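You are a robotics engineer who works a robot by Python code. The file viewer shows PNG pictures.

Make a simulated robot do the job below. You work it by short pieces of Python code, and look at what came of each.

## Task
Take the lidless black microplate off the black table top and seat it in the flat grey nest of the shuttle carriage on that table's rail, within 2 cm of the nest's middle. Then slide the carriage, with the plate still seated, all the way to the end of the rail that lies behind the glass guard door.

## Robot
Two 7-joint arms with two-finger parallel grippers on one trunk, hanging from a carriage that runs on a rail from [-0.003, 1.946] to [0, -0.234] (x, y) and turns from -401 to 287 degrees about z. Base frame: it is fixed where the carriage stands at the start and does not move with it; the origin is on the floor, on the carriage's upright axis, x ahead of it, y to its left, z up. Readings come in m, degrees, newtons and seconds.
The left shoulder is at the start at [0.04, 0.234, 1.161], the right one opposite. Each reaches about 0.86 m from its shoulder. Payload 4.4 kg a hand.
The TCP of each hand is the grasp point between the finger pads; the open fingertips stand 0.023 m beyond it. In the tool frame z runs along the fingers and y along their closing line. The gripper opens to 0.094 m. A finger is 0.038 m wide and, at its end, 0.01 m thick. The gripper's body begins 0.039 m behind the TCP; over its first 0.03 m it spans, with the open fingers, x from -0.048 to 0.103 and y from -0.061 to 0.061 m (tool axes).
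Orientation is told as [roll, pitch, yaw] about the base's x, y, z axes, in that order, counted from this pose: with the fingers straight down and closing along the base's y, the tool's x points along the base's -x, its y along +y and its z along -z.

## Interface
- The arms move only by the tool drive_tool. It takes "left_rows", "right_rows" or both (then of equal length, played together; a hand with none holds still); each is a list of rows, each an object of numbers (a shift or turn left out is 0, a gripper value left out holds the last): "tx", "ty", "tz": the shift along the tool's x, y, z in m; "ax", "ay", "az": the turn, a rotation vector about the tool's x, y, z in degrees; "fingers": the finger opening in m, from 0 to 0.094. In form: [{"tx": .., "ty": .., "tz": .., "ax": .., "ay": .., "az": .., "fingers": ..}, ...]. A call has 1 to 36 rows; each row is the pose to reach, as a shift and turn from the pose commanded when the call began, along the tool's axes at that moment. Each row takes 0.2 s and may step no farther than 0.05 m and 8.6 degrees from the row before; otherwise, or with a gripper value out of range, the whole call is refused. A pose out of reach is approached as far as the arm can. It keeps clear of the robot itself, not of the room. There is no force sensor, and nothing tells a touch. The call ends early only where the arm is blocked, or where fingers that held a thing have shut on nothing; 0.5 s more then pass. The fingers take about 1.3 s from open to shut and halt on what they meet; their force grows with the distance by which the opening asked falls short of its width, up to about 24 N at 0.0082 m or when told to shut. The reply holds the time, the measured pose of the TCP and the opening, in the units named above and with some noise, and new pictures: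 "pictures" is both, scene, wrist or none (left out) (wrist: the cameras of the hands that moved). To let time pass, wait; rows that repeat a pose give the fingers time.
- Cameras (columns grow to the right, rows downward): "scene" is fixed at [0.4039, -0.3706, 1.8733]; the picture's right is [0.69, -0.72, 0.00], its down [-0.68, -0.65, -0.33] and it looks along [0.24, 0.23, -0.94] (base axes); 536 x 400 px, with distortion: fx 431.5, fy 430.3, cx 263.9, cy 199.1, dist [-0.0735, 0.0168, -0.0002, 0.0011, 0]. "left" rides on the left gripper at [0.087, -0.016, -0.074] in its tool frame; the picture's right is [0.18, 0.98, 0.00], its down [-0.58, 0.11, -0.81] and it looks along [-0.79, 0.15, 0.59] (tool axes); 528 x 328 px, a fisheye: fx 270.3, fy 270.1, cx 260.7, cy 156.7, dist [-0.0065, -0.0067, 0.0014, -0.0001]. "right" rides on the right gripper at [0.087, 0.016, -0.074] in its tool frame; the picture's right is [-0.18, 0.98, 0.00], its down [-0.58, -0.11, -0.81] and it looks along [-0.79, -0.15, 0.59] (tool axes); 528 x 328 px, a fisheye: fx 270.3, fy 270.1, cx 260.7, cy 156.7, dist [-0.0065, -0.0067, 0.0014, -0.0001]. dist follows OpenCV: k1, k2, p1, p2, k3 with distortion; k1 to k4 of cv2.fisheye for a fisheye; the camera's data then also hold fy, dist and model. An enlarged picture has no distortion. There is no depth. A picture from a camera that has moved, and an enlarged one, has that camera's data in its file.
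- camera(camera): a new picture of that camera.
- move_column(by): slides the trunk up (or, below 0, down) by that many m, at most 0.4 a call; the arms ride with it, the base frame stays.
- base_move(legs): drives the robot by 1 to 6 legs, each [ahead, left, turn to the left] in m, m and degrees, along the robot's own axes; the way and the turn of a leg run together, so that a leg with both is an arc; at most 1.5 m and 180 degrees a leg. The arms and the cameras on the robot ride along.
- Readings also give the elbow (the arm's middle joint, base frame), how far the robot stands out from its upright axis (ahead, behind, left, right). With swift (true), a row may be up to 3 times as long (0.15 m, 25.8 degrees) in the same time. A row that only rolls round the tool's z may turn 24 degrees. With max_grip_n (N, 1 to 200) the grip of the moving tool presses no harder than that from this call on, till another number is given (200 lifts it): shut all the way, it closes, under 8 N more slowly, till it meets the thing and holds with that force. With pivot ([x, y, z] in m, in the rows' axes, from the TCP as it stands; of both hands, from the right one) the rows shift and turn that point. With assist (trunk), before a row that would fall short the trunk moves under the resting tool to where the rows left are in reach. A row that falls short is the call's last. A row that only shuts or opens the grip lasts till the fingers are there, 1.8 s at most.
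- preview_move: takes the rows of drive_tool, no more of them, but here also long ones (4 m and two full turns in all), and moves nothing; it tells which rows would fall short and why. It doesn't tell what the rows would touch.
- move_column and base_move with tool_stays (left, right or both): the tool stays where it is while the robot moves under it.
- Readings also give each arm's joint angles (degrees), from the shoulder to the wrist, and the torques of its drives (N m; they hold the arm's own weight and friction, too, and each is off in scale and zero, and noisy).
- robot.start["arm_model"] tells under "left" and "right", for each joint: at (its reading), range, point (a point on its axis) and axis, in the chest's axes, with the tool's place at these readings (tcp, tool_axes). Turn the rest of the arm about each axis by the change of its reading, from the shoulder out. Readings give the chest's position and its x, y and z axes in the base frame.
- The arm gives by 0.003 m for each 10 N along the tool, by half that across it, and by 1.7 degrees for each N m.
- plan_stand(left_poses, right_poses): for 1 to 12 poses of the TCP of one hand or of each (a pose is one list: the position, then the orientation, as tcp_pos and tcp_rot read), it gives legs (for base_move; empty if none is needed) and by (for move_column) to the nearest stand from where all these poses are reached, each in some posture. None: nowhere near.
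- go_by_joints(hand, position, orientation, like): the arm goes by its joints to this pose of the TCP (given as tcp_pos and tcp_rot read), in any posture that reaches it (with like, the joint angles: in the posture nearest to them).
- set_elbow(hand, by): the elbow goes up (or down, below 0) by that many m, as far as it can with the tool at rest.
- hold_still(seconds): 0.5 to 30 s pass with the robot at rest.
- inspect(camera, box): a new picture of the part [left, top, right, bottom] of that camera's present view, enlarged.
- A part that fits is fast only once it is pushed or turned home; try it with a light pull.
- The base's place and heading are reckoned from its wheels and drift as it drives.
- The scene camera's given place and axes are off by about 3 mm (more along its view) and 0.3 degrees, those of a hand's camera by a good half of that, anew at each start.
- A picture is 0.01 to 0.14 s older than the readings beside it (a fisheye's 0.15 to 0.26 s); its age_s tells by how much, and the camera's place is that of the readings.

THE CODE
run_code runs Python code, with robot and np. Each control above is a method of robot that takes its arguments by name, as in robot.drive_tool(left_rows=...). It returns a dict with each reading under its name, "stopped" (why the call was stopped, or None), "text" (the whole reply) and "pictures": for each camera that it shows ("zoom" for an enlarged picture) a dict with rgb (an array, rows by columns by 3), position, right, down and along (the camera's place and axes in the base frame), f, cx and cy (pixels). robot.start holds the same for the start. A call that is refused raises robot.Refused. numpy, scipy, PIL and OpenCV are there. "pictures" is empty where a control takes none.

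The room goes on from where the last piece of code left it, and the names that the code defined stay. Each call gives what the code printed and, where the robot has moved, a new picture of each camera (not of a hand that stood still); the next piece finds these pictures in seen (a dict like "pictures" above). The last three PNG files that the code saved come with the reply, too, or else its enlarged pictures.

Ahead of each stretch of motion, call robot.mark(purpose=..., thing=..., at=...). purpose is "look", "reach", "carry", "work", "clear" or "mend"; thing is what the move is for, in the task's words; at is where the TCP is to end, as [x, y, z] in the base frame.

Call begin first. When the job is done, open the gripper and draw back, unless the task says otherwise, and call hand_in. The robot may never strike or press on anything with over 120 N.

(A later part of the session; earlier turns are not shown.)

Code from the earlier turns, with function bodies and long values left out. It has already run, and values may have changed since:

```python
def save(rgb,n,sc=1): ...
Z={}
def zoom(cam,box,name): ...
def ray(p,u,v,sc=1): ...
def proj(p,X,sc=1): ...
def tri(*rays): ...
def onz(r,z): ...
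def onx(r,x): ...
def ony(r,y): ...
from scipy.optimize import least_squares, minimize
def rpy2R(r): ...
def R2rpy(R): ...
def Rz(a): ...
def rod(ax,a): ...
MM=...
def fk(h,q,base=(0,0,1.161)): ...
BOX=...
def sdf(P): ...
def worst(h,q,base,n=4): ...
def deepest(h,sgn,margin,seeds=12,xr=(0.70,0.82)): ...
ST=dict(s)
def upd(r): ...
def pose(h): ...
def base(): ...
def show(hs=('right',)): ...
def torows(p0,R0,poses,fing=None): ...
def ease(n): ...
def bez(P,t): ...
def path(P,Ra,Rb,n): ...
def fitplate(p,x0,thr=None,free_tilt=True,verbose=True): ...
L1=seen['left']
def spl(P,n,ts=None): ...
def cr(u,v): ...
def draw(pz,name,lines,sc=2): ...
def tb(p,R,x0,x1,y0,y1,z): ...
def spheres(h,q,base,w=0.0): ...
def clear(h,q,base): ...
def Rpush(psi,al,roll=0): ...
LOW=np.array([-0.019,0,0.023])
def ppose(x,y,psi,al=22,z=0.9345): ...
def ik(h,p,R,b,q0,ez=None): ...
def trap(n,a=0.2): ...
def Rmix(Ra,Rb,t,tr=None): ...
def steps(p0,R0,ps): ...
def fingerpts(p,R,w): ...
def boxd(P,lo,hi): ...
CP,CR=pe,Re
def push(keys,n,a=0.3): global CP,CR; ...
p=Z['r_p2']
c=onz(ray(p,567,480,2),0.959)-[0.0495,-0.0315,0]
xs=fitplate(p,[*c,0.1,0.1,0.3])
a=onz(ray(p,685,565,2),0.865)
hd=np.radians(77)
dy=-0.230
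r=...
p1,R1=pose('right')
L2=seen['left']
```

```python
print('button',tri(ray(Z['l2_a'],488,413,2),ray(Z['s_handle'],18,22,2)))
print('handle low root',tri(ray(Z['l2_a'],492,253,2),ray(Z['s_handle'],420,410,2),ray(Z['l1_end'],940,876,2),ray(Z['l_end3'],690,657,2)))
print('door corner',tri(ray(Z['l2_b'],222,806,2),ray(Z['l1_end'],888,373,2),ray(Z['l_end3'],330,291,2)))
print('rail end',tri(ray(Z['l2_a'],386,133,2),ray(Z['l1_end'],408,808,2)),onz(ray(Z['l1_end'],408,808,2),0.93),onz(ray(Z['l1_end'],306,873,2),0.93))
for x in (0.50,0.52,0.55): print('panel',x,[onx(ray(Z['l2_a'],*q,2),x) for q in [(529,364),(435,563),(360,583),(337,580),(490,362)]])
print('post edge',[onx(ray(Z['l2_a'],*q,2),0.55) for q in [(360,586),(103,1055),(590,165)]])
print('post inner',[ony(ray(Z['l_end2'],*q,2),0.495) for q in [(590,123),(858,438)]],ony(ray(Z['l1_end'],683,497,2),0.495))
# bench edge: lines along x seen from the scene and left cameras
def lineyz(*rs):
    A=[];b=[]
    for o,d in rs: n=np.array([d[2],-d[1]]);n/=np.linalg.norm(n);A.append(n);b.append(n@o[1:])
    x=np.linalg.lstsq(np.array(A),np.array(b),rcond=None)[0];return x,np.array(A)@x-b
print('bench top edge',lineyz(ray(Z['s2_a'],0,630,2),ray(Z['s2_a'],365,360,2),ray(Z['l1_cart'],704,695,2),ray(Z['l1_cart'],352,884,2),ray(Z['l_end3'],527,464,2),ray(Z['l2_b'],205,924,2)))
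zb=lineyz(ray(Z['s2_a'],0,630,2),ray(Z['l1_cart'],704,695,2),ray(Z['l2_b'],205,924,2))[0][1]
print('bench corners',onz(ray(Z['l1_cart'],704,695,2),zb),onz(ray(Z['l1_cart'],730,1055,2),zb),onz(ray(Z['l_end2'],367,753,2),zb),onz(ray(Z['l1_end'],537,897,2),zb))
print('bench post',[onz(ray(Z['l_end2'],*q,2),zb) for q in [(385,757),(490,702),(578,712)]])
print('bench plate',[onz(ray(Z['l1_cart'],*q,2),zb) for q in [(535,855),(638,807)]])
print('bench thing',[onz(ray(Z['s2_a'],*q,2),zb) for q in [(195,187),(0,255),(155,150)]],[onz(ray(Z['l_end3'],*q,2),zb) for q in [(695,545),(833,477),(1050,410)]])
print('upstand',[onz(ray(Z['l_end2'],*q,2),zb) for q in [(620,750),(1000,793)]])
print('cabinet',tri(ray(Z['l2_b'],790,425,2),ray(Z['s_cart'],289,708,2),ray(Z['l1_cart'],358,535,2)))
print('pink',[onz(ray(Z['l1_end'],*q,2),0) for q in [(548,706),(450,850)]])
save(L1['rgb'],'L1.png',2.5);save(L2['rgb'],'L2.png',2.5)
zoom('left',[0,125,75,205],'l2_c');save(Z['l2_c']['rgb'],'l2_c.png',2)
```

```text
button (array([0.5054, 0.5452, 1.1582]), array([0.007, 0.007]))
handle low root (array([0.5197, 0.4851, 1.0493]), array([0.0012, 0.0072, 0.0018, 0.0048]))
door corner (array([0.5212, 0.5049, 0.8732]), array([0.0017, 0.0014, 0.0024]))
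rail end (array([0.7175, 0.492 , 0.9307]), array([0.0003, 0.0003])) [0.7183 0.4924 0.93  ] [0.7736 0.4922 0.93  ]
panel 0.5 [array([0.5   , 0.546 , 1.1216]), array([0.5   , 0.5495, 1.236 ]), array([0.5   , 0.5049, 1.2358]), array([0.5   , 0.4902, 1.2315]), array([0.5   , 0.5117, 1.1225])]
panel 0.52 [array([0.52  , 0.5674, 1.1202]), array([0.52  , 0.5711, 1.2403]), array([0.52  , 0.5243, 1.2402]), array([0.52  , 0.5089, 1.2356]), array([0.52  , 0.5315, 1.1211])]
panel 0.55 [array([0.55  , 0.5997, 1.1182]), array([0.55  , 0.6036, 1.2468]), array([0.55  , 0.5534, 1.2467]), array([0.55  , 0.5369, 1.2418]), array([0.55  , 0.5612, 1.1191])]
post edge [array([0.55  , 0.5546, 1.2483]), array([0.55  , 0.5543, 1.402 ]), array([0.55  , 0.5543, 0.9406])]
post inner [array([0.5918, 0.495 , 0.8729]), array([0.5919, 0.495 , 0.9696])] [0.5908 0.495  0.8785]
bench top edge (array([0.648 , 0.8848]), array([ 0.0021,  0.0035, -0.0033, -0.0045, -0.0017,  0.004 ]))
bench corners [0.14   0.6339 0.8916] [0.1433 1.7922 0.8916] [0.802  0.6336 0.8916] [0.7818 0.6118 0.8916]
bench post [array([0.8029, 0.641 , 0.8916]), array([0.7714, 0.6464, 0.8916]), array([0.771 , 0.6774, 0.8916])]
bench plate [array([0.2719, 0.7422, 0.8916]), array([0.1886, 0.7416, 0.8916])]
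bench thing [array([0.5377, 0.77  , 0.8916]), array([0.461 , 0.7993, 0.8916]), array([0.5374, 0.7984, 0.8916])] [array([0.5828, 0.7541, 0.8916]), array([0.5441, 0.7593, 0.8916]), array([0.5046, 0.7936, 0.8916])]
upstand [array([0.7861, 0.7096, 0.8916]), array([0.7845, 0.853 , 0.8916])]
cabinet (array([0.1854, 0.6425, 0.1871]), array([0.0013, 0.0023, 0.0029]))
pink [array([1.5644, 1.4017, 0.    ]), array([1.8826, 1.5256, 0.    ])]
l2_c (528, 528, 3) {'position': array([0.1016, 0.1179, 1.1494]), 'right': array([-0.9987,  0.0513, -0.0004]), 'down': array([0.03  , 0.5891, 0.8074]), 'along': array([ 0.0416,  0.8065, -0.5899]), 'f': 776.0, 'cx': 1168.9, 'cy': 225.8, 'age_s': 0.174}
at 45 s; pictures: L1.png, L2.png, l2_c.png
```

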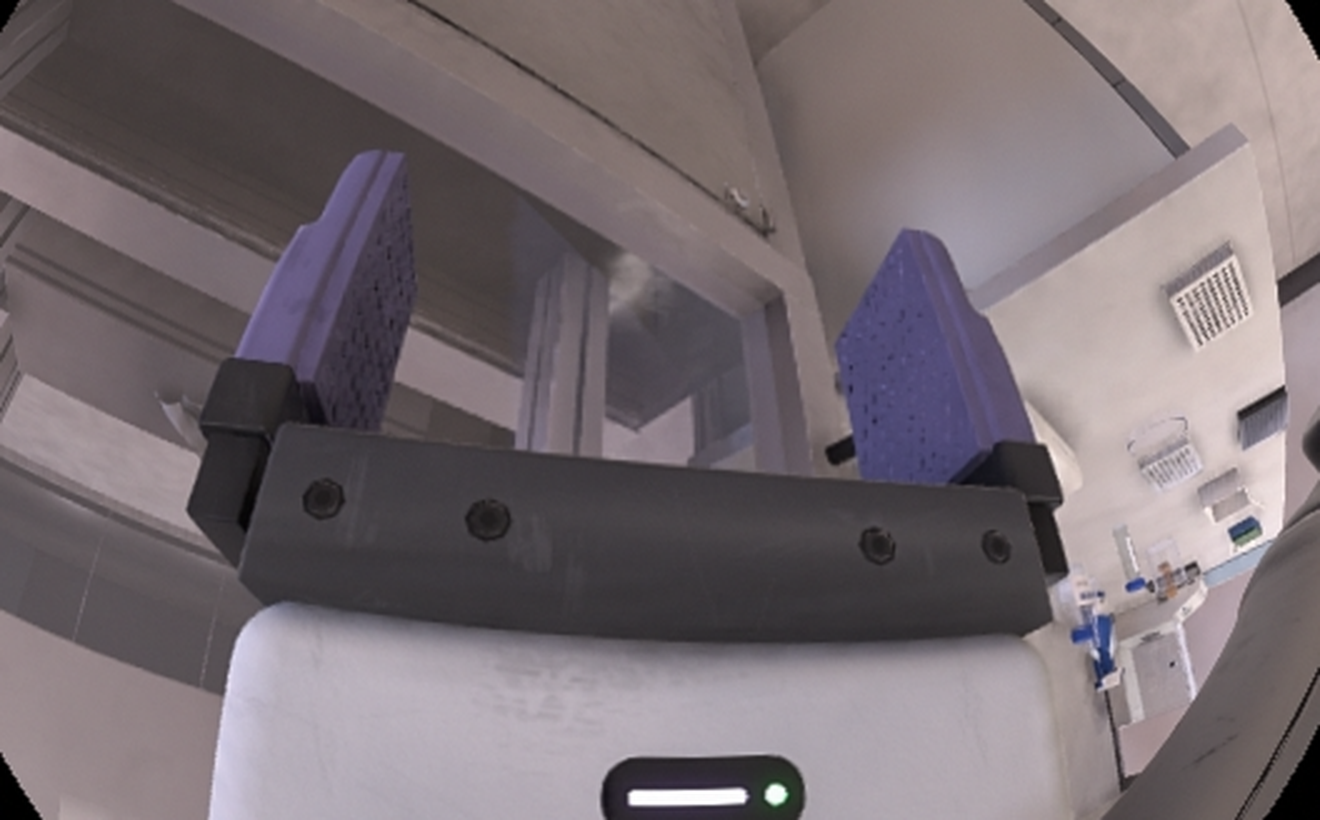

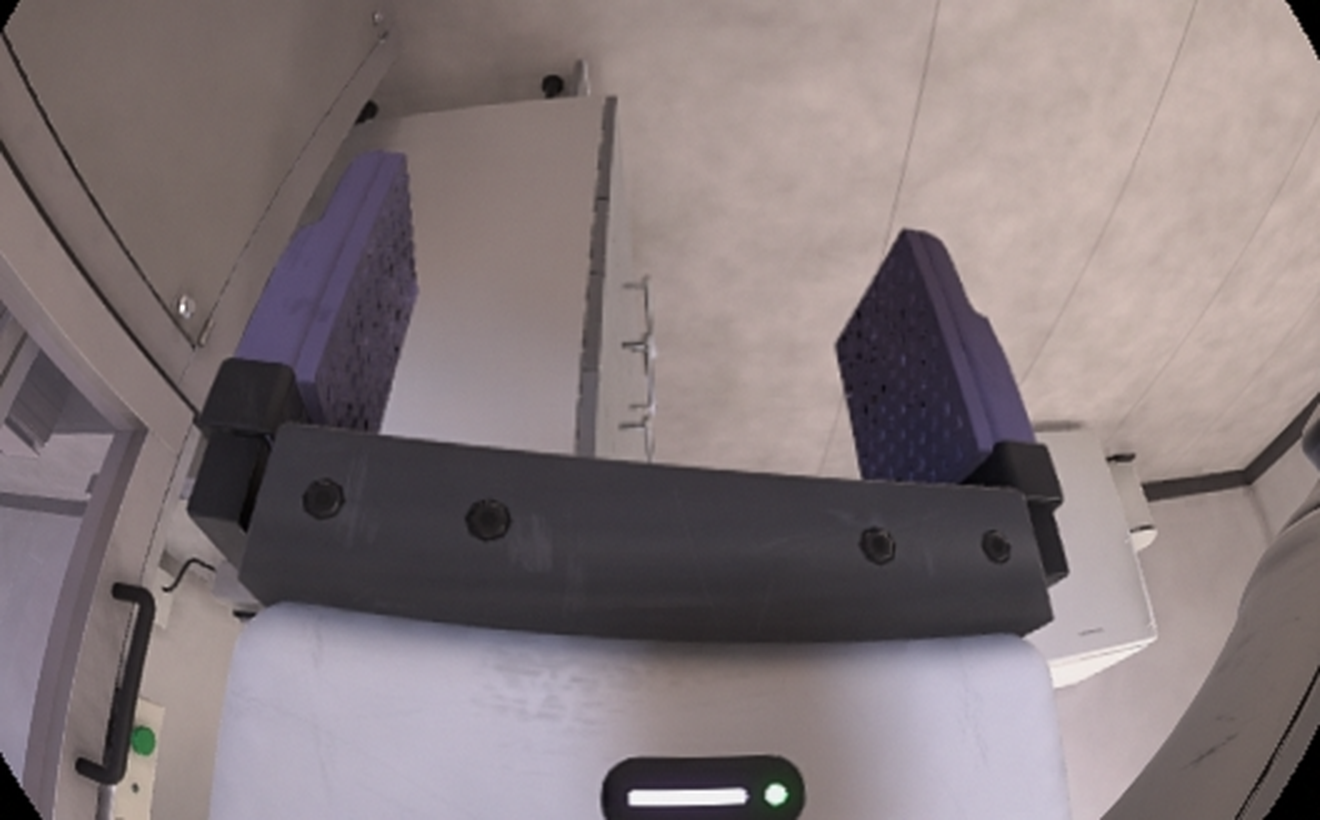

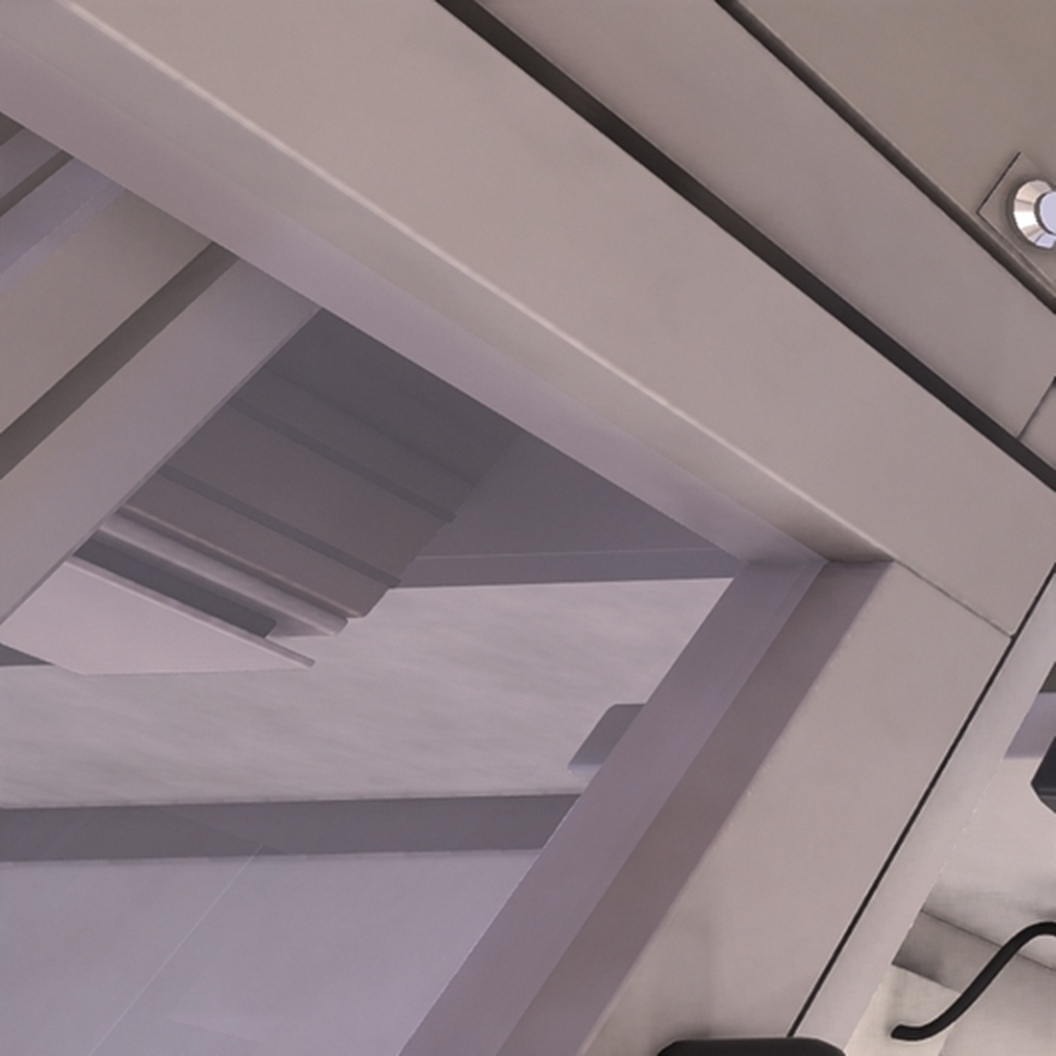

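```python
qq=[79.0, 75.8, -80.0, 57.6, -92.3, 88.0, -168.5];p,R,P,A=fk('right',qq,(0.001,29.97,1.158))
fa=(P[4]-P[5]);fa/=np.linalg.norm(fa);inn=np.cross(fa,[0,0,1]);inn/=np.linalg.norm(inn)
def al(X): return round(float((X-P[5])@fa),3),round(float((X-P[5])@inn),3)
print('elbow',al(P[3]))
print('inner',[al(onz(ray(Z['s_fore'],*q,2.5),1.137)) for q in [(790,225),(720,350),(650,480),(612,540),(588,545),(570,570),(545,578),(505,635),(487,678),(420,685),(350,730),(325,770),(250,745),(100,765)]])
print('outer',[al(onz(ray(Z['s_fore'],*q,2.5),1.137)) for q in [(898,275),(830,410),(765,545),(738,612),(742,630),(735,685),(600,822)]])
BOX.update({'post2':([0.55,0.503,0.86],[0.60,0.556,1.62]),'panel':([0.495,0.505,1.115],[0.55,0.57,1.245]),'bench':([0.135,0.625,0],[0.82,2.5,0.895]),
'bpost':([0.76,0.63,0.5],[0.82,2.5,1.8]),'inst':([0.38,0.75,0.89],[0.7,1.1,1.15]),'rack':([0.18,0.735,0.89],[0.28,0.9,0.93]),'shelf':([0.45,0.63,1.38],[0.82,2.5,1.6])})
BOX['leg3']=([0.633,0.34,0.86],[0.681,0.392,1.33])
BL=np.array([b[0] for b in BOX.values()]);BH=np.array([b[1] for b in BOX.values()]);BN=list(BOX)
print('leg3',[onz(ray(Z['l1_end'],*q,2),0.865) for q in [(122,385),(205,303),(323,372)]])
```

```text
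elbow (0.325, 0.031)
inner [(0.033, 0.03), (0.1, 0.03), (0.166, 0.029), (0.196, 0.03), (0.204, 0.038), (0.217, 0.039), (0.225, 0.047), (0.254, 0.049), (0.272, 0.047), (0.289, 0.069), (0.319, 0.084), (0.338, 0.084), (0.346, 0.115), (0.384, 0.162)]
outer [(0.028, -0.021), (0.098, -0.023), (0.164, -0.025), (0.194, -0.028), (0.2, -0.033), (0.221, -0.04), (0.296, -0.019)]
leg3 [array([0.6739, 0.3451, 0.865 ]), array([0.6318, 0.3455, 0.865 ]), array([0.6313, 0.387 , 0.865 ])]
at 45 s; pictures: none, as the robot has not moved
```

```python
def spheres(h,q,base,w=0.0):
    p,R,P,A=fk(h,q,base);out=[];nm=[]
    sh,el,wr=P[1],P[3],P[5]
    ua=(P[2]-P[1]);ua/=np.linalg.norm(ua);fa=(P[4]-P[5]);fa/=np.linalg.norm(fa)
    inn=(el-wr)-fa*((el-wr)@fa);inn/=np.linalg.norm(inn)
    out.append([*sh,0.08]);nm.append('shoulder')
    for t in np.linspace(0.05,0.33,15): out.append([*(sh+ua*t),0.048]);nm.append('upper')
    for o in(-0.02,0,0.02): out.append([*(el+A[3]*o),0.053]);nm.append('elbow')
    for t in np.arange(0.03,0.215,0.01): out.append([*(wr+fa*t),0.032 if t<0.195 else 0.037]);nm.append('fore')
    for t,o,r_ in[(0.228,0,0.044),(0.25,0.004,0.043),(0.275,0.009,0.04)]: out.append([*(wr+fa*t+inn*o),r_]);nm.append('fore2')
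    for o in(-0.012,0.012): out.append([*(wr+A[5]*o),0.046]);nm.append('wrist')
    for z in(-0.135,-0.115): out.append([*(p+R@[0,0,z]),0.041]);nm.append('flange')
    for x in(-0.027,0.027):
        for y in(-0.045,0,0.045):
            for z in(-0.039,-0.07,-0.1): out.append([*(p+R@[x,y,z]),0.0]);nm.append('body')
    for y in(-0.027,0,0.027):
        for z in(-0.058,-0.108): out.append([*(p+R@[-0.048,y,z]),0.0]);nm.append('box')
    for z in(-0.08,-0.1): out.append([*(p+R@[0.092,0.016 if h=='right' else -0.016,z]),0.025]);nm.append('cam')
    return np.array(out),nm,p,R
def deep(h,sgn,al_,zt_,margin,x0,xr,zsh=(1.03,1.3),hdr=(-180,300)):
    rg=MM[h]['rg'];sc=np.array([50]*7+[0.2,50,0.2]);mg=np.array([0.003 if n=='rail' else margin for n in BN])
    def tip(x):
        p,R,_,_=fk(h,x[:7],x[7:]);return p+R@LOW,R
    def con(u):
        x=u*sc;D,nm,p,R=clear(h,x[:7],x[7:]);t=p+R@LOW
        return np.r_[(D-mg).min(0),t[0]-xr[0],xr[1]-t[0]]*10
    def eq(u):
        t,R=tip(u*sc);return np.array([(t[2]-zt_)*10,R[2,1],R[2,2]+np.sin(np.radians(al_))])
    bn=[(a+4,b-4) for a,b in rg]+[(-0.2305,1.9),hdr,zsh]
    r=minimize(lambda u:-sgn*tip(u*sc)[0][1]*10,np.array(x0)/sc,constraints=[{'type':'ineq','fun':con},{'type':'eq','fun':eq}],bounds=[(a/c,b/c) for (a,b),c in zip(bn,sc)],method='SLSQP',options=dict(maxiter=200))
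    x=r.x*sc;p,R,P,_=fk(h,x[:7],x[7:])
    print(h,'tilt',al_,'m',margin,'tip',tip(x)[0].round(3),'psi',np.degrees(np.arctan2(R[1,2],R[0,2])).round(1),'q',x[:7].round(0),x[7:].round(3),'el',P[3].round(3),'wr',P[5].round(3),worst(h,x[:7],x[7:],5));return x
for m in(0.008,0.012,0.016):
    deep('right',1,22,0.9355,m,[92,100,-97,82,-34,34,-63,-0.23,76.6,1.05],(0.73,0.80),(1.049,1.051),(76.5,76.7))
    xl=deep('left',-1,10,0.958,m,[90,95,-90,60,30,30,-60,0.72,270,1.05],(0.71,0.81))
```

```text
right tilt 22 m 0.008 tip [0.785 0.143 0.935] psi 98.5 q [ 73.  86. -76.  68. -29.  43. -70.] [-0.231 76.5    1.049] el [ 0.611 -0.28   1.04 ] wr [ 0.809 -0.02   1.022] [(('box', 'rail'), 0.008), (('body', 'beam'), 0.008), (('fore', 'leg1'), 0.008), (('wrist', 'beam'), 0.017), (('box', 'beam'), 0.019)]
left tilt 10 m 0.008 tip [0.749 0.139 0.958] psi -90.0 q [ 70.  84. -71.  76. -28.  21. -66.] [  0.616 280.076   1.03 ] el [0.613 0.616 1.017] wr [0.749 0.318 1.009] [(('fore', 'leg3'), 0.008), (('elbow', 'post2'), 0.008), (('box', 'rail'), 0.013), (('fore2', 'post2'), 0.014), (('wrist', 'rail'), 0.021)]
right tilt 22 m 0.012 tip [0.774 0.133 0.935] psi 103.1 q [ 69.  87. -72.  68. -27.  48. -73.] [-0.23  76.5    1.049] el [ 0.611 -0.284  1.04 ] wr [ 0.812 -0.027  1.022] [(('box', 'rail'), 0.008), (('body', 'beam'), 0.012), (('fore', 'leg1'), 0.012), (('wrist', 'beam'), 0.016), (('box', 'beam'), 0.019)]
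left tilt 10 m 0.012 tip [0.752 0.145 0.958] psi -90.0 q [ 142.   93. -143.   77.  -27.   22.  -67.] [  0.62  275.716   1.03 ] el [0.612 0.62  1.016] wr [0.752 0.324 1.009] [(('fore', 'leg3'), 0.012), (('elbow', 'post2'), 0.012), (('box', 'rail'), 0.013), (('fore2', 'post2'), 0.016), (('wrist', 'rail'), 0.021)]
right tilt 22 m 0.016 tip [0.769 0.122 0.935] psi 104.2 q [ 49.  88. -52.  70. -27.  49. -74.] [-0.231 76.5    1.049] el [ 0.61  -0.295  1.04 ] wr [ 0.809 -0.037  1.022] [(('box', 'rail'), 0.008), (('body', 'beam'), 0.016), (('fore', 'leg1'), 0.016), (('wrist', 'beam'), 0.017), (('body', 'rail'), 0.02)]
left tilt 10 m 0.016 tip [0.755 0.151 0.958] psi -90.0 q [ 142.   93. -143.   77.  -26.   22.  -68.] [  0.624 275.713   1.03 ] el [0.612 0.624 1.016] wr [0.755 0.33  1.009] [(('box', 'rail'), 0.013), (('fore', 'leg3'), 0.016), (('elbow', 'post2'), 0.016), (('fore2', 'post2'), 0.018), (('wrist', 'rail'), 0.021)]
at 45 s; pictures: none, as the robot has not moved
```

```python
r=upd(robot.set_elbow(hand='right',by=-0.115));show()
p1,R1=pose('right');print('low tip',p1+R1@LOW,'err',p1-CP)
CP,CR=p1,R1
t=p1+R1@LOW
push([(t[0],t[1],80,t[2]),(0.786,-0.06,85,0.9365),(0.782,0.04,90,0.9365)],10,0.25)
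zoom('right',[100,0,440,215],'r_p3');save(Z['r_p3']['rgb'],'r_p3.png',2)
zoom('scene',[230,90,400,260],'s_p3');save(Z['s_p3']['rgb'],'s_p3.png',2)
```

```text
t 46.4 stopped None base [0.0008, -0.2301, 76.4] [-0.0, -0.2308, 1.0521] [-0.231 76.585  1.052]
right [0.786, -0.1441, 0.9619] [-0.5, 68.3, -100.4] w 0.0 el [0.5109, -0.5016, 1.0547] 
 q [88.3, 124.5, -94.4, 93.7, -28.4, 36.8, -69.3] tq [-3.49, 0.03, 10.12, 0.15, 0.62, -0.43, 0.02]
  [(('box', 'rail'), 0.008), (('body', 'rail'), 0.021), (('flange', 'rail'), 0.033), (('wrist', 'rail'), 0.035)]
low tip [ 0.7884 -0.13    0.9357] err [-0.0015 -0.0001  0.0002]
t 48.6 stopped None base [0.0008, -0.2301, 76.4] [0.0006, -0.231, 1.0484] [-0.231 76.585  1.048]
right [0.7834, 0.026, 0.963] [0.3, 67.7, -90.0] w 0.0 el [0.5851, -0.383, 1.054] 
 q [85.0, 103.0, -90.6, 85.2, -30.8, 34.3, -65.3] tq [3.34, 0.7, 10.35, 0.66, 0.49, -0.38, 0.11]
  [(('box', 'rail'), 0.008), (('body', 'rail'), 0.021), (('body', 'beam'), 0.023), (('flange', 'rail'), 0.033)]
low tip [0.7835 0.0401 0.9367] z axis [ 0.0052  0.9252 -0.3795] err [0.0014 0.0002 0.0003]
r_p3 (528, 528, 3) {'position': array([ 0.7998, -0.0095,  1.0714]), 'right': array([ 0.9827, -0.0752, -0.1692]), 'down': array([-0.1144, -0.9649, -0.2363]), 'along': array([-0.1455,  0.2516, -0.9568]), 'f': 306.8, 'cx': 243.2, 'cy': 348.2, 'age_s': 0.229}
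s_p3 (396, 536, 3) {'position': array([ 0.4039, -0.3706,  1.8733]), 'right': array([ 0.6914, -0.7225,  0.    ]), 'down': array([-0.6817, -0.6524, -0.3313]), 'along': array([ 0.2393,  0.229 , -0.9435]), 'f': 991.5, 'cx': 149.1, 'cy': 254.0, 'age_s': 0.064}
at 49 s; pictures: scene, right, r_p3.png, s_p3.png
```

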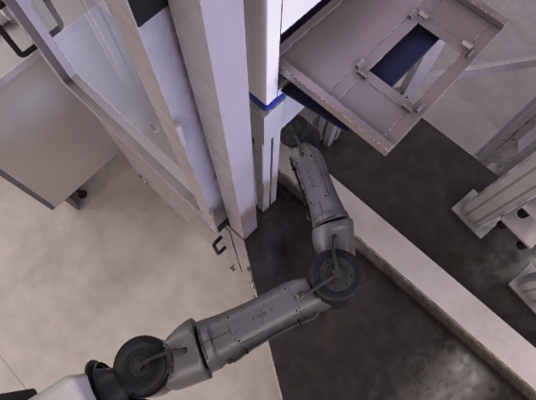

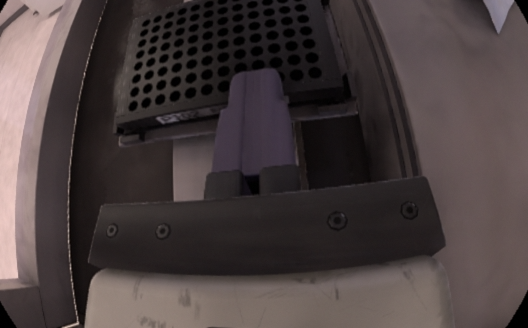

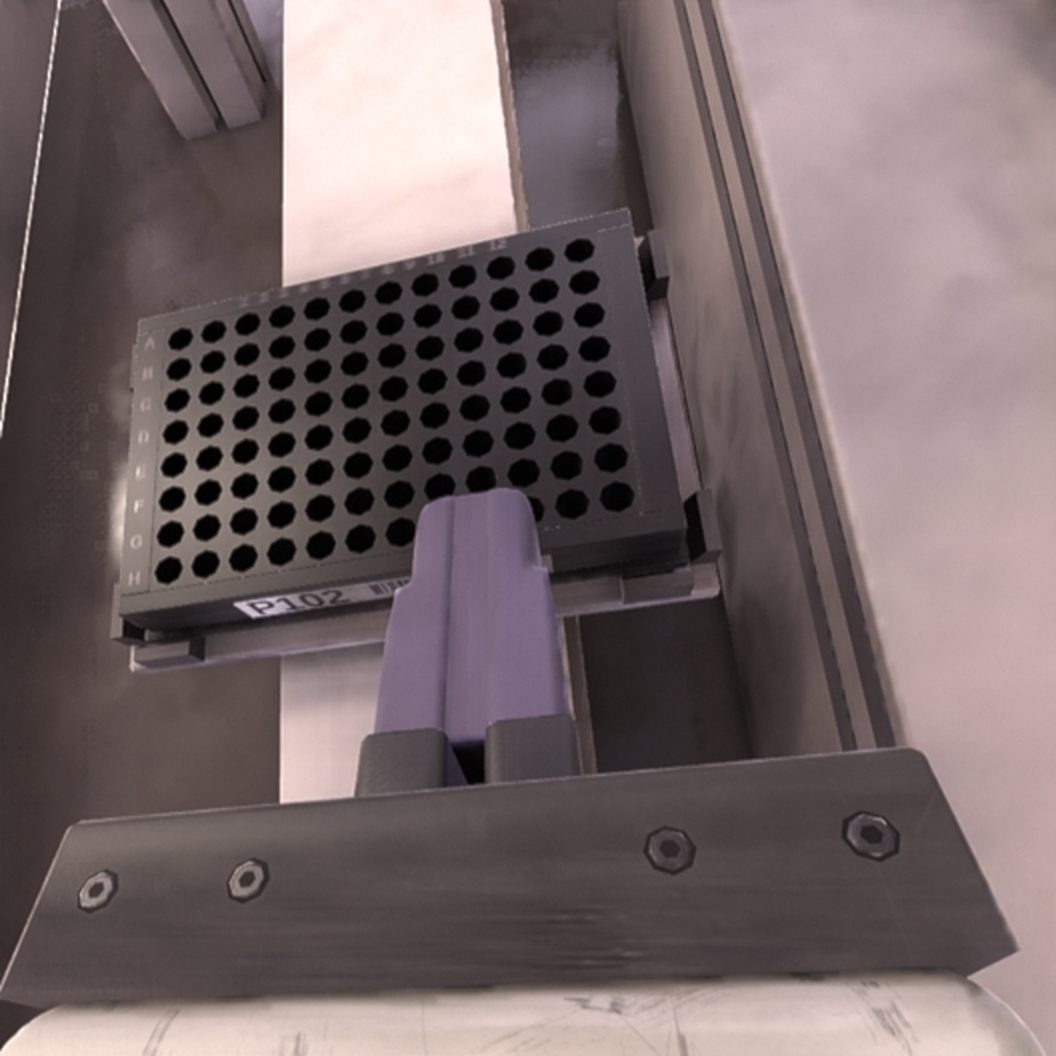

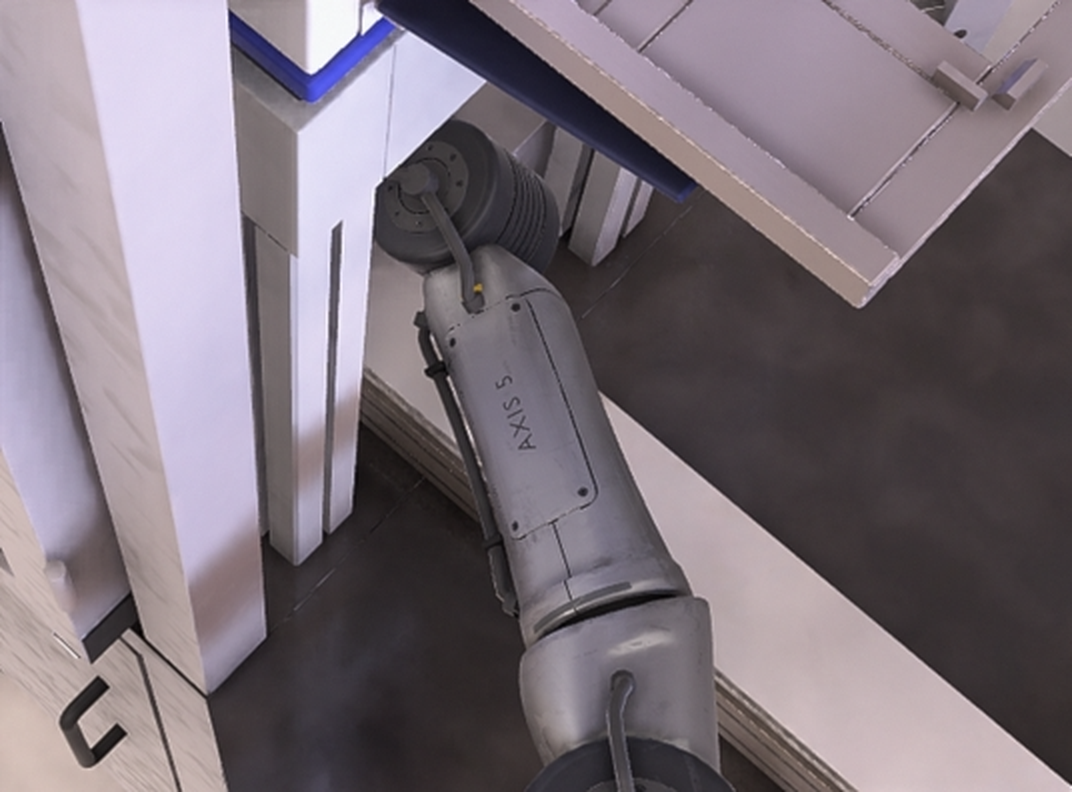

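```python
p=Z['r_p3'];c=onz(ray(p,617,496,2),0.959)-[0.0495,-0.0315,0];xs=fitplate(p,[*c,0.1,0.1,0.3])
print('leg3',[onz(ray(p,*q,2),0.865) for q in [(185,140),(262,120)]])
pp,R,P,A=fk('right',ST['right_joint angles'],base())
fa=(P[4]-P[5]);fa/=np.linalg.norm(fa);inn=np.cross(fa,[0,0,1]);inn/=np.linalg.norm(inn)
print('inner',[al(onz(ray(Z['s_p3'],*q,2),1.035)) for q in [(424,285),(450,390),(485,490),(520,610),(520,670)]])
print('cable',[al(onz(ray(Z['s_p3'],*q,2),1.02)) for q in [(415,318),(426,373),(465,460),(484,548),(503,605)]])
print('outer',[al(onz(ray(Z['s_p3'],*q,2),1.035)) for q in [(565,300),(600,395),(640,500),(685,580),(710,602)]])
print('leg corner',al(onz(ray(Z['s_p3'],362,375,2),1.035)),al(np.array([0.681,-0.151,1.035])))
q2=np.array(ST['right_joint angles'])
for x,y,psi in [(0.782,0.04,90),(0.778,0.07,96),(0.774,0.09,100),(0.77,0.105,103),(0.769,0.115,104)]:
    q2,e=ik('right',*ppose(x,y,psi),base(),q2,1.05);P=fk('right',q2,base())[2];print(x,y,psi,q2.round(0),round(e,4),'el',P[3].round(3),'wr',P[5].round(3),[w for w in worst('right',q2,base(),12) if w[0][1]!='rail'][:3])
```

```text
n 93 rms 0.1 [0.7623 0.0896 0.9588 0.2814 0.1293 0.3557]
leg3 [array([0.6353, 0.3551, 0.865 ]), array([0.6776, 0.3545, 0.865 ])]
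inner [(0.032, 0.034), (0.086, 0.037), (0.136, 0.036), (0.194, 0.037), (0.22, 0.045)]
cable [(0.039, 0.04), (0.067, 0.043), (0.113, 0.037), (0.156, 0.041), (0.184, 0.041)]
outer [(0.056, -0.027), (0.106, -0.028), (0.158, -0.03), (0.199, -0.038), (0.212, -0.045)]
leg corner (0.068, 0.074) (0.076, 0.072)
0.782 0.04 90 [ 87. 103. -92.  85. -31.  35. -66.] 0.0 el [ 0.587 -0.385  1.05 ] wr [ 0.782 -0.124  1.021] [(('body', 'beam'), 0.023), (('flange', 'beam'), 0.04), (('fore', 'leg1'), 0.041)]
0.778 0.07 96 [ 85.  98. -90.  79. -27.  40. -71.] 0.0 el [ 0.598 -0.353  1.05 ] wr [ 0.795 -0.093  1.021] [(('body', 'beam'), 0.018), (('wrist', 'beam'), 0.026), (('box', 'beam'), 0.031)]
0.774 0.09 100 [ 81.  94. -87.  76. -25.  44. -74.] 0.0 el [ 0.604 -0.33   1.05 ] wr [ 0.803 -0.072  1.021] [(('body', 'beam'), 0.016), (('wrist', 'beam'), 0.021), (('box', 'beam'), 0.026)]
0.77 0.105 103 [ 76.  92. -81.  73. -24.  47. -75.] 0.0 el [ 0.607 -0.313  1.048] wr [ 0.807 -0.055  1.021] [(('body', 'beam'), 0.016), (('wrist', 'beam'), 0.018), (('fore', 'leg1'), 0.023)]
0.769 0.115 104 [ 77.  90. -82.  71. -24.  48. -75.] 0.0 el [ 0.609 -0.302  1.046] wr [ 0.809 -0.044  1.021] [(('body', 'beam'), 0.016), (('wrist', 'beam'), 0.017), (('fore', 'leg1'), 0.019)]
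at 49 s; pictures: none, as the robot has not moved
```

```python
push([(0.782,0.04,90,0.9365),(0.777,0.07,96,0.9365),(0.773,0.09,100,0.9365),(0.769,0.11,103.5,0.9365)],7,0.3)
zoom('right',[100,0,440,215],'r_p4');save(Z['r_p4']['rgb'],'r_p4.png',2)
zoom('scene',[230,90,400,260],'s_p4');save(Z['s_p4']['rgb'],'s_p4.png',2)
```

```text
t 50.3 stopped None base [0.0008, -0.2301, 76.4] [0.0011, -0.2308, 1.0485] [-0.231 76.585  1.048]
right [0.7722, 0.0968, 0.9644] [0.4, 67.7, -76.5] w 0.0 el [0.6081, -0.3083, 1.0467] 
 q [86.3, 90.9, -90.4, 72.4, -25.7, 47.4, -74.1] tq [6.55, -0.02, 8.89, 1.07, 0.71, -0.06, 0.02]
  [(('box', 'rail'), 0.01), (('body', 'beam'), 0.018), (('fore', 'leg1'), 0.021), (('wrist', 'beam'), 0.021)]
low tip [0.7691 0.1105 0.9381] z axis [-0.2092  0.9013 -0.3794] err [-0.0001  0.0006  0.0017]
r_p4 (528, 528, 3) {'position': array([0.7961, 0.0654, 1.0737]), 'right': array([ 0.9734,  0.1572, -0.1667]), 'down': array([ 0.1158, -0.9652, -0.2346]), 'along': array([-0.1978,  0.2091, -0.9576]), 'f': 306.8, 'cx': 243.2, 'cy': 348.2, 'age_s': 0.201}
s_p4 (396, 536, 3) {'position': array([ 0.4039, -0.3706,  1.8733]), 'right': array([ 0.6914, -0.7225,  0.    ]), 'down': array([-0.6817, -0.6524, -0.3313]), 'along': array([ 0.2393,  0.229 , -0.9435]), 'f': 991.5, 'cx': 149.1, 'cy': 254.0, 'age_s': 0.102}
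at 50 s; pictures: scene, right, r_p4.png, s_p4.png
```

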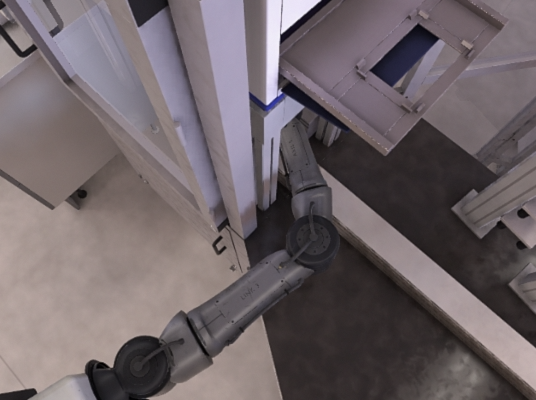

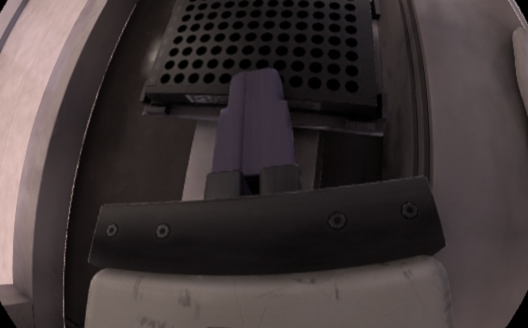

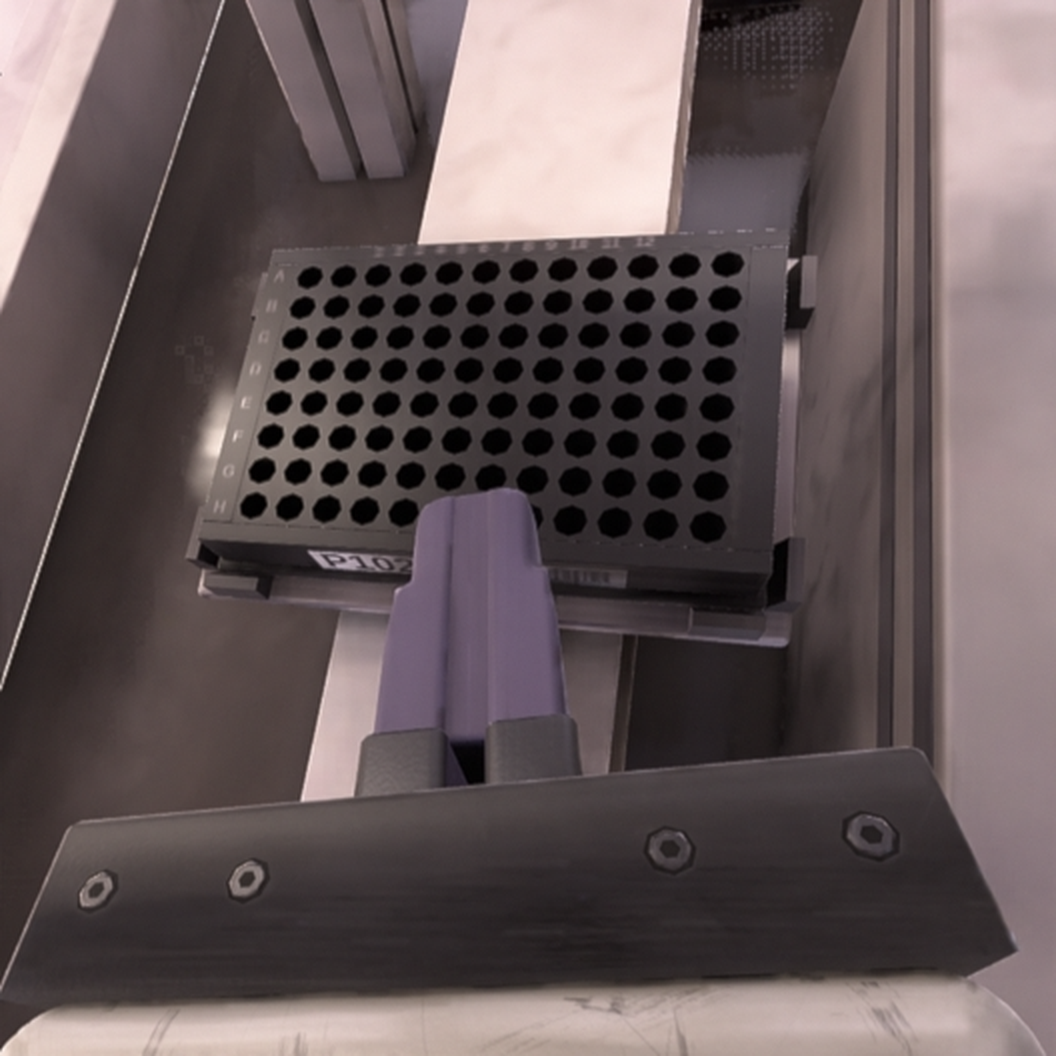

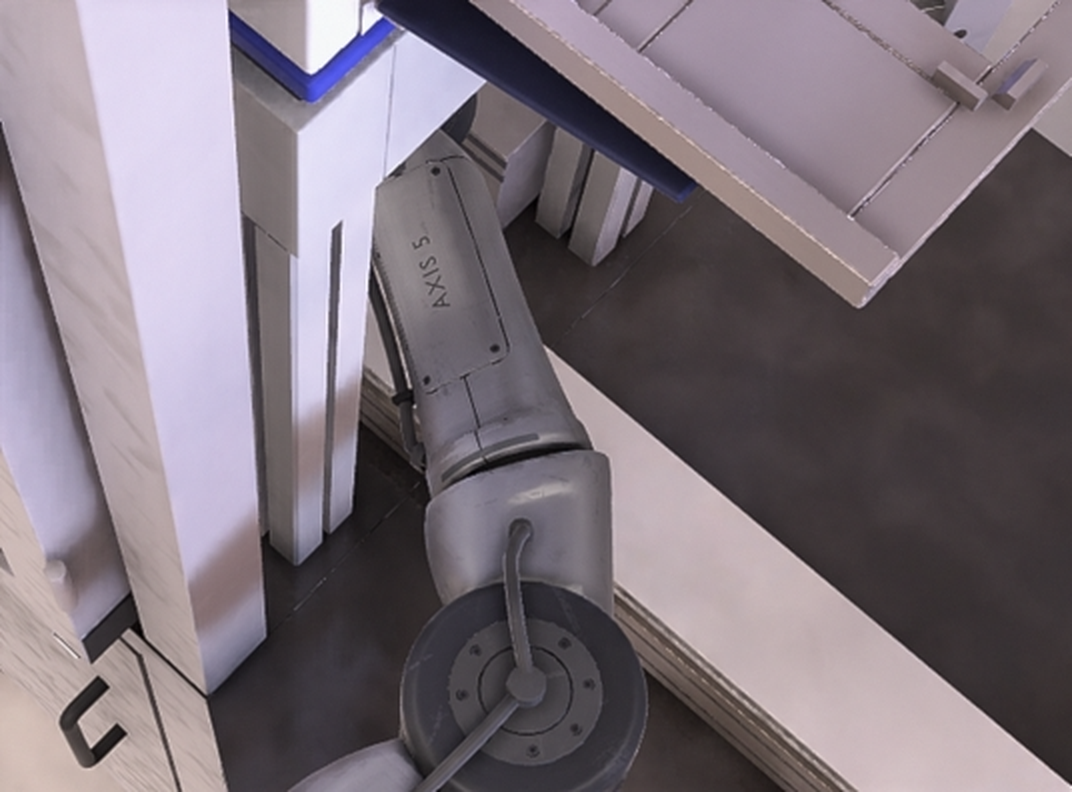

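```python
p=Z['r_p4'];c=onz(ray(p,707,525,2),0.959)-[0.0495,-0.0315,0];xA=fitplate(p,[*c,0.1,0.1,0.3])
print('leg3',[onz(ray(p,*q,2),0.865) for q in [(320,182),(405,176),(426,115)]])
for z in (0.89,0.95,1.0): print('instr',z,[onz(ray(Z['l1_cart'],*q,2),z) for q in [(385,947),(438,990),(440,1018)]],[onz(ray(L1,*q,2.5),z) for q in [(1032,400),(1080,475),(1065,500)]])
for y in (0.8,0.9,1.0): print('l2',y,[ony(ray(Z['l2_a'],*q,2),y) for q in [(620,238),(670,243),(642,252),(535,570)]])
print('shelf',[ony(ray(Z['l2_a'],*q,2),0.64) for q in [(418,766),(330,946),(352,897)]])
print('items',[onz(ray(L1,*q,2.5),0.89).round(2) for q in [(1235,245),(1165,280),(1130,440),(1185,420),(1240,415),(1125,530),(1070,580)]])
save(robot.camera(camera='right')['pictures']['right']['rgb'],'a.png',2.5)
zoom('right',[330,0,528,160],'r_side');save(Z['r_side']['rgb'],'r_side.png',2)
```

```text
n 93 rms 0.08 [0.7606 0.1606 0.9589 0.2026 0.095  0.7747]
leg3 [array([0.6328, 0.3502, 0.865 ]), array([0.6753, 0.351 , 0.865 ]), array([0.6787, 0.3874, 0.865 ])]
instr 0.89 [array([0.4577, 0.7987, 0.89  ]), array([0.454 , 0.9934, 0.89  ]), array([0.4901, 1.1107, 0.89  ])] [array([0.4538, 0.8087, 0.89  ]), array([0.4734, 1.0568, 0.89  ]), array([0.518 , 1.1191, 0.89  ])]
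instr 0.95 [array([0.4356, 0.6956, 0.95  ]), array([0.4324, 0.8587, 0.95  ]), array([0.4627, 0.9569, 0.95  ])] [array([0.4323, 0.704 , 0.95  ]), array([0.4487, 0.9118, 0.95  ]), array([0.486 , 0.9639, 0.95  ])]
instr 1.0 [array([0.4171, 0.6097, 1.    ]), array([0.4145, 0.7464, 1.    ]), array([0.4399, 0.8287, 1.    ])] [array([0.4143, 0.6167, 1.    ]), array([0.4281, 0.7909, 1.    ]), array([0.4594, 0.8346, 1.    ])]
l2 0.8 [array([0.6912, 0.8   , 0.9444]), array([0.6097, 0.8   , 0.9529]), array([0.6472, 0.8   , 0.9653]), array([0.6164, 0.8   , 1.2902])]
l2 0.9 [array([0.7776, 0.9   , 0.9144]), array([0.6842, 0.9   , 0.9241]), array([0.7272, 0.9   , 0.9383]), array([0.6918, 0.9   , 1.3108])]
l2 1.0 [array([0.864 , 1.    , 0.8843]), array([0.7586, 1.    , 0.8953]), array([0.8072, 1.    , 0.9113]), array([0.7673, 1.    , 1.3315])]
shelf [array([0.5235, 0.64  , 1.3514]), array([0.5304, 0.64  , 1.4164]), array([0.53  , 0.64  , 1.4003])]
items [array([0.18, 0.75, 0.89]), array([0.27, 0.74, 0.89]), array([0.39, 1.03, 0.89]), array([0.3 , 1.06, 0.89]), array([0.22, 1.14, 0.89]), array([0.48, 1.39, 0.89]), array([0.65, 1.56, 0.89])]
r_side (528, 528, 3) {'position': array([0.7961, 0.0654, 1.0737]), 'right': array([ 0.9734,  0.1572, -0.1667]), 'down': array([ 0.1158, -0.9652, -0.2346]), 'along': array([-0.1978,  0.2091, -0.9576]), 'f': 244.0, 'cx': 4.5, 'cy': 523.1, 'age_s': 0.201}
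at 50 s; pictures: a.png, r_side.png
```

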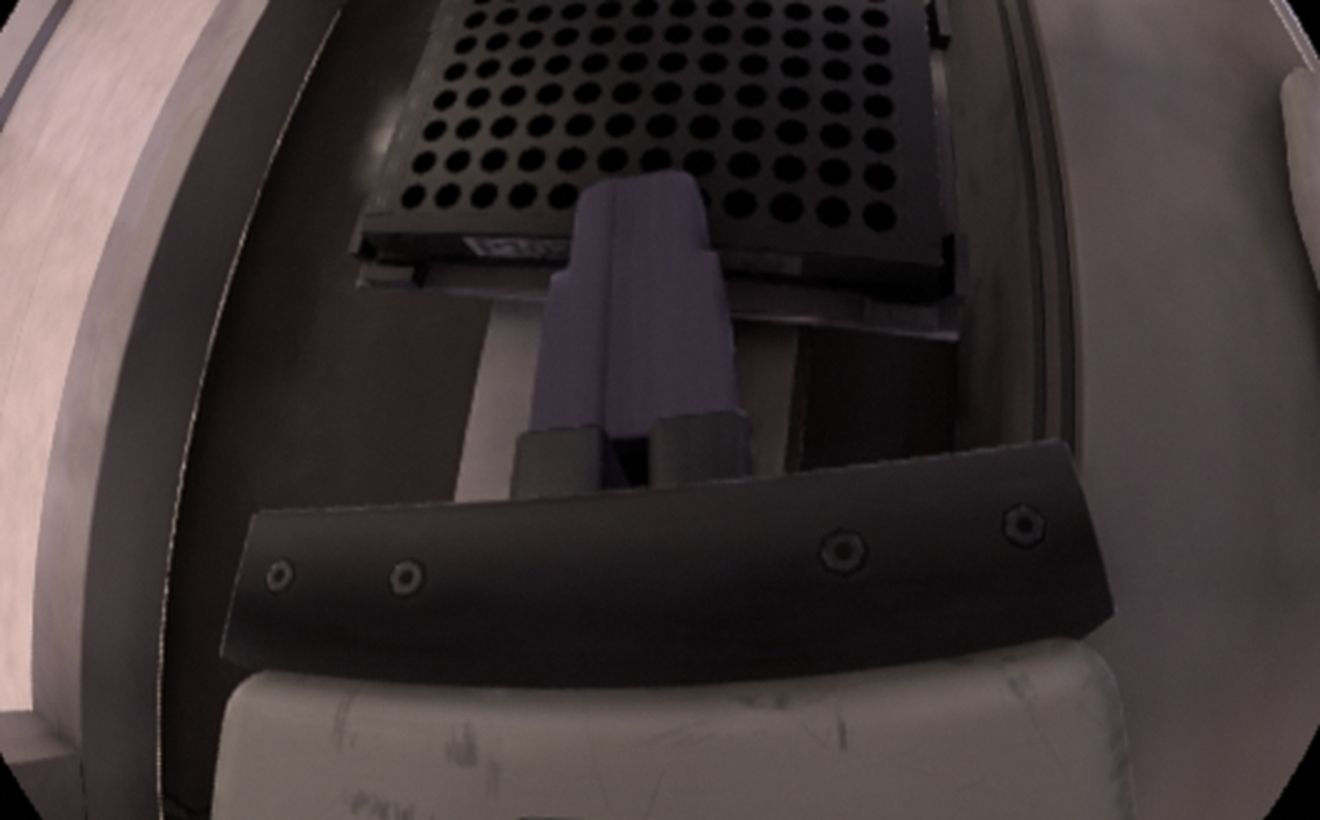

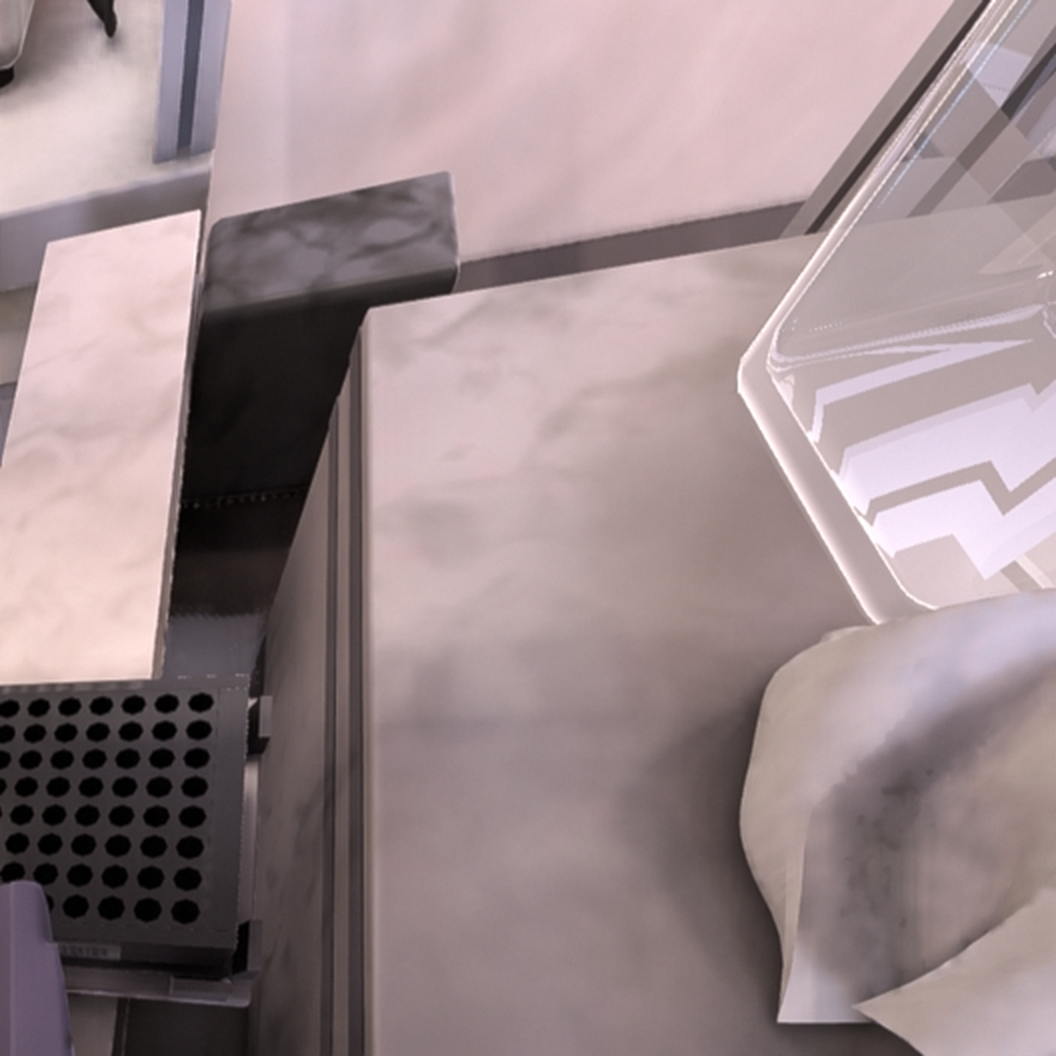

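```python
zoom('right',[140,0,440,10],'r_far2');save(Z['r_far2']['rgb'],'r_far2.png',2)
p=Z['r_side']
print('rail end',[onz(ray(p,*q,2),0.932) for q in [(47,242),(200,210)]])
print('motor',[onz(ray(p,*q,2),0.925) for q in [(215,220),(450,172),(457,265)]])
print('bench post',[onz(ray(p,*q,2),0.89) for q in [(154,163),(215,150),(0,217),(210,168),(5,82)]])
```

```text
r_far2 (528, 528, 3) {'position': array([0.7961, 0.0654, 1.0737]), 'right': array([ 0.9734,  0.1572, -0.1667]), 'down': array([ 0.1158, -0.9652, -0.2346]), 'along': array([-0.1978,  0.2091, -0.9576]), 'f': 356.7, 'cx': 197.0, 'cy': 516.9, 'age_s': 0.201}
rail end [array([0.7199, 0.5056, 0.932 ]), array([0.7924, 0.5051, 0.932 ])]
motor [array([0.7999, 0.516 , 0.925 ]), array([0.8985, 0.5155, 0.925 ]), array([0.8992, 0.4498, 0.925 ])]
bench post [array([0.7585, 0.6976, 0.89  ]), array([0.7959, 0.6961, 0.89  ]), array([0.6593, 0.6762, 0.89  ]), array([0.7942, 0.6776, 0.89  ]), array([0.6335, 0.8549, 0.89  ])]
at 50 s; pictures: r_far2.png
```

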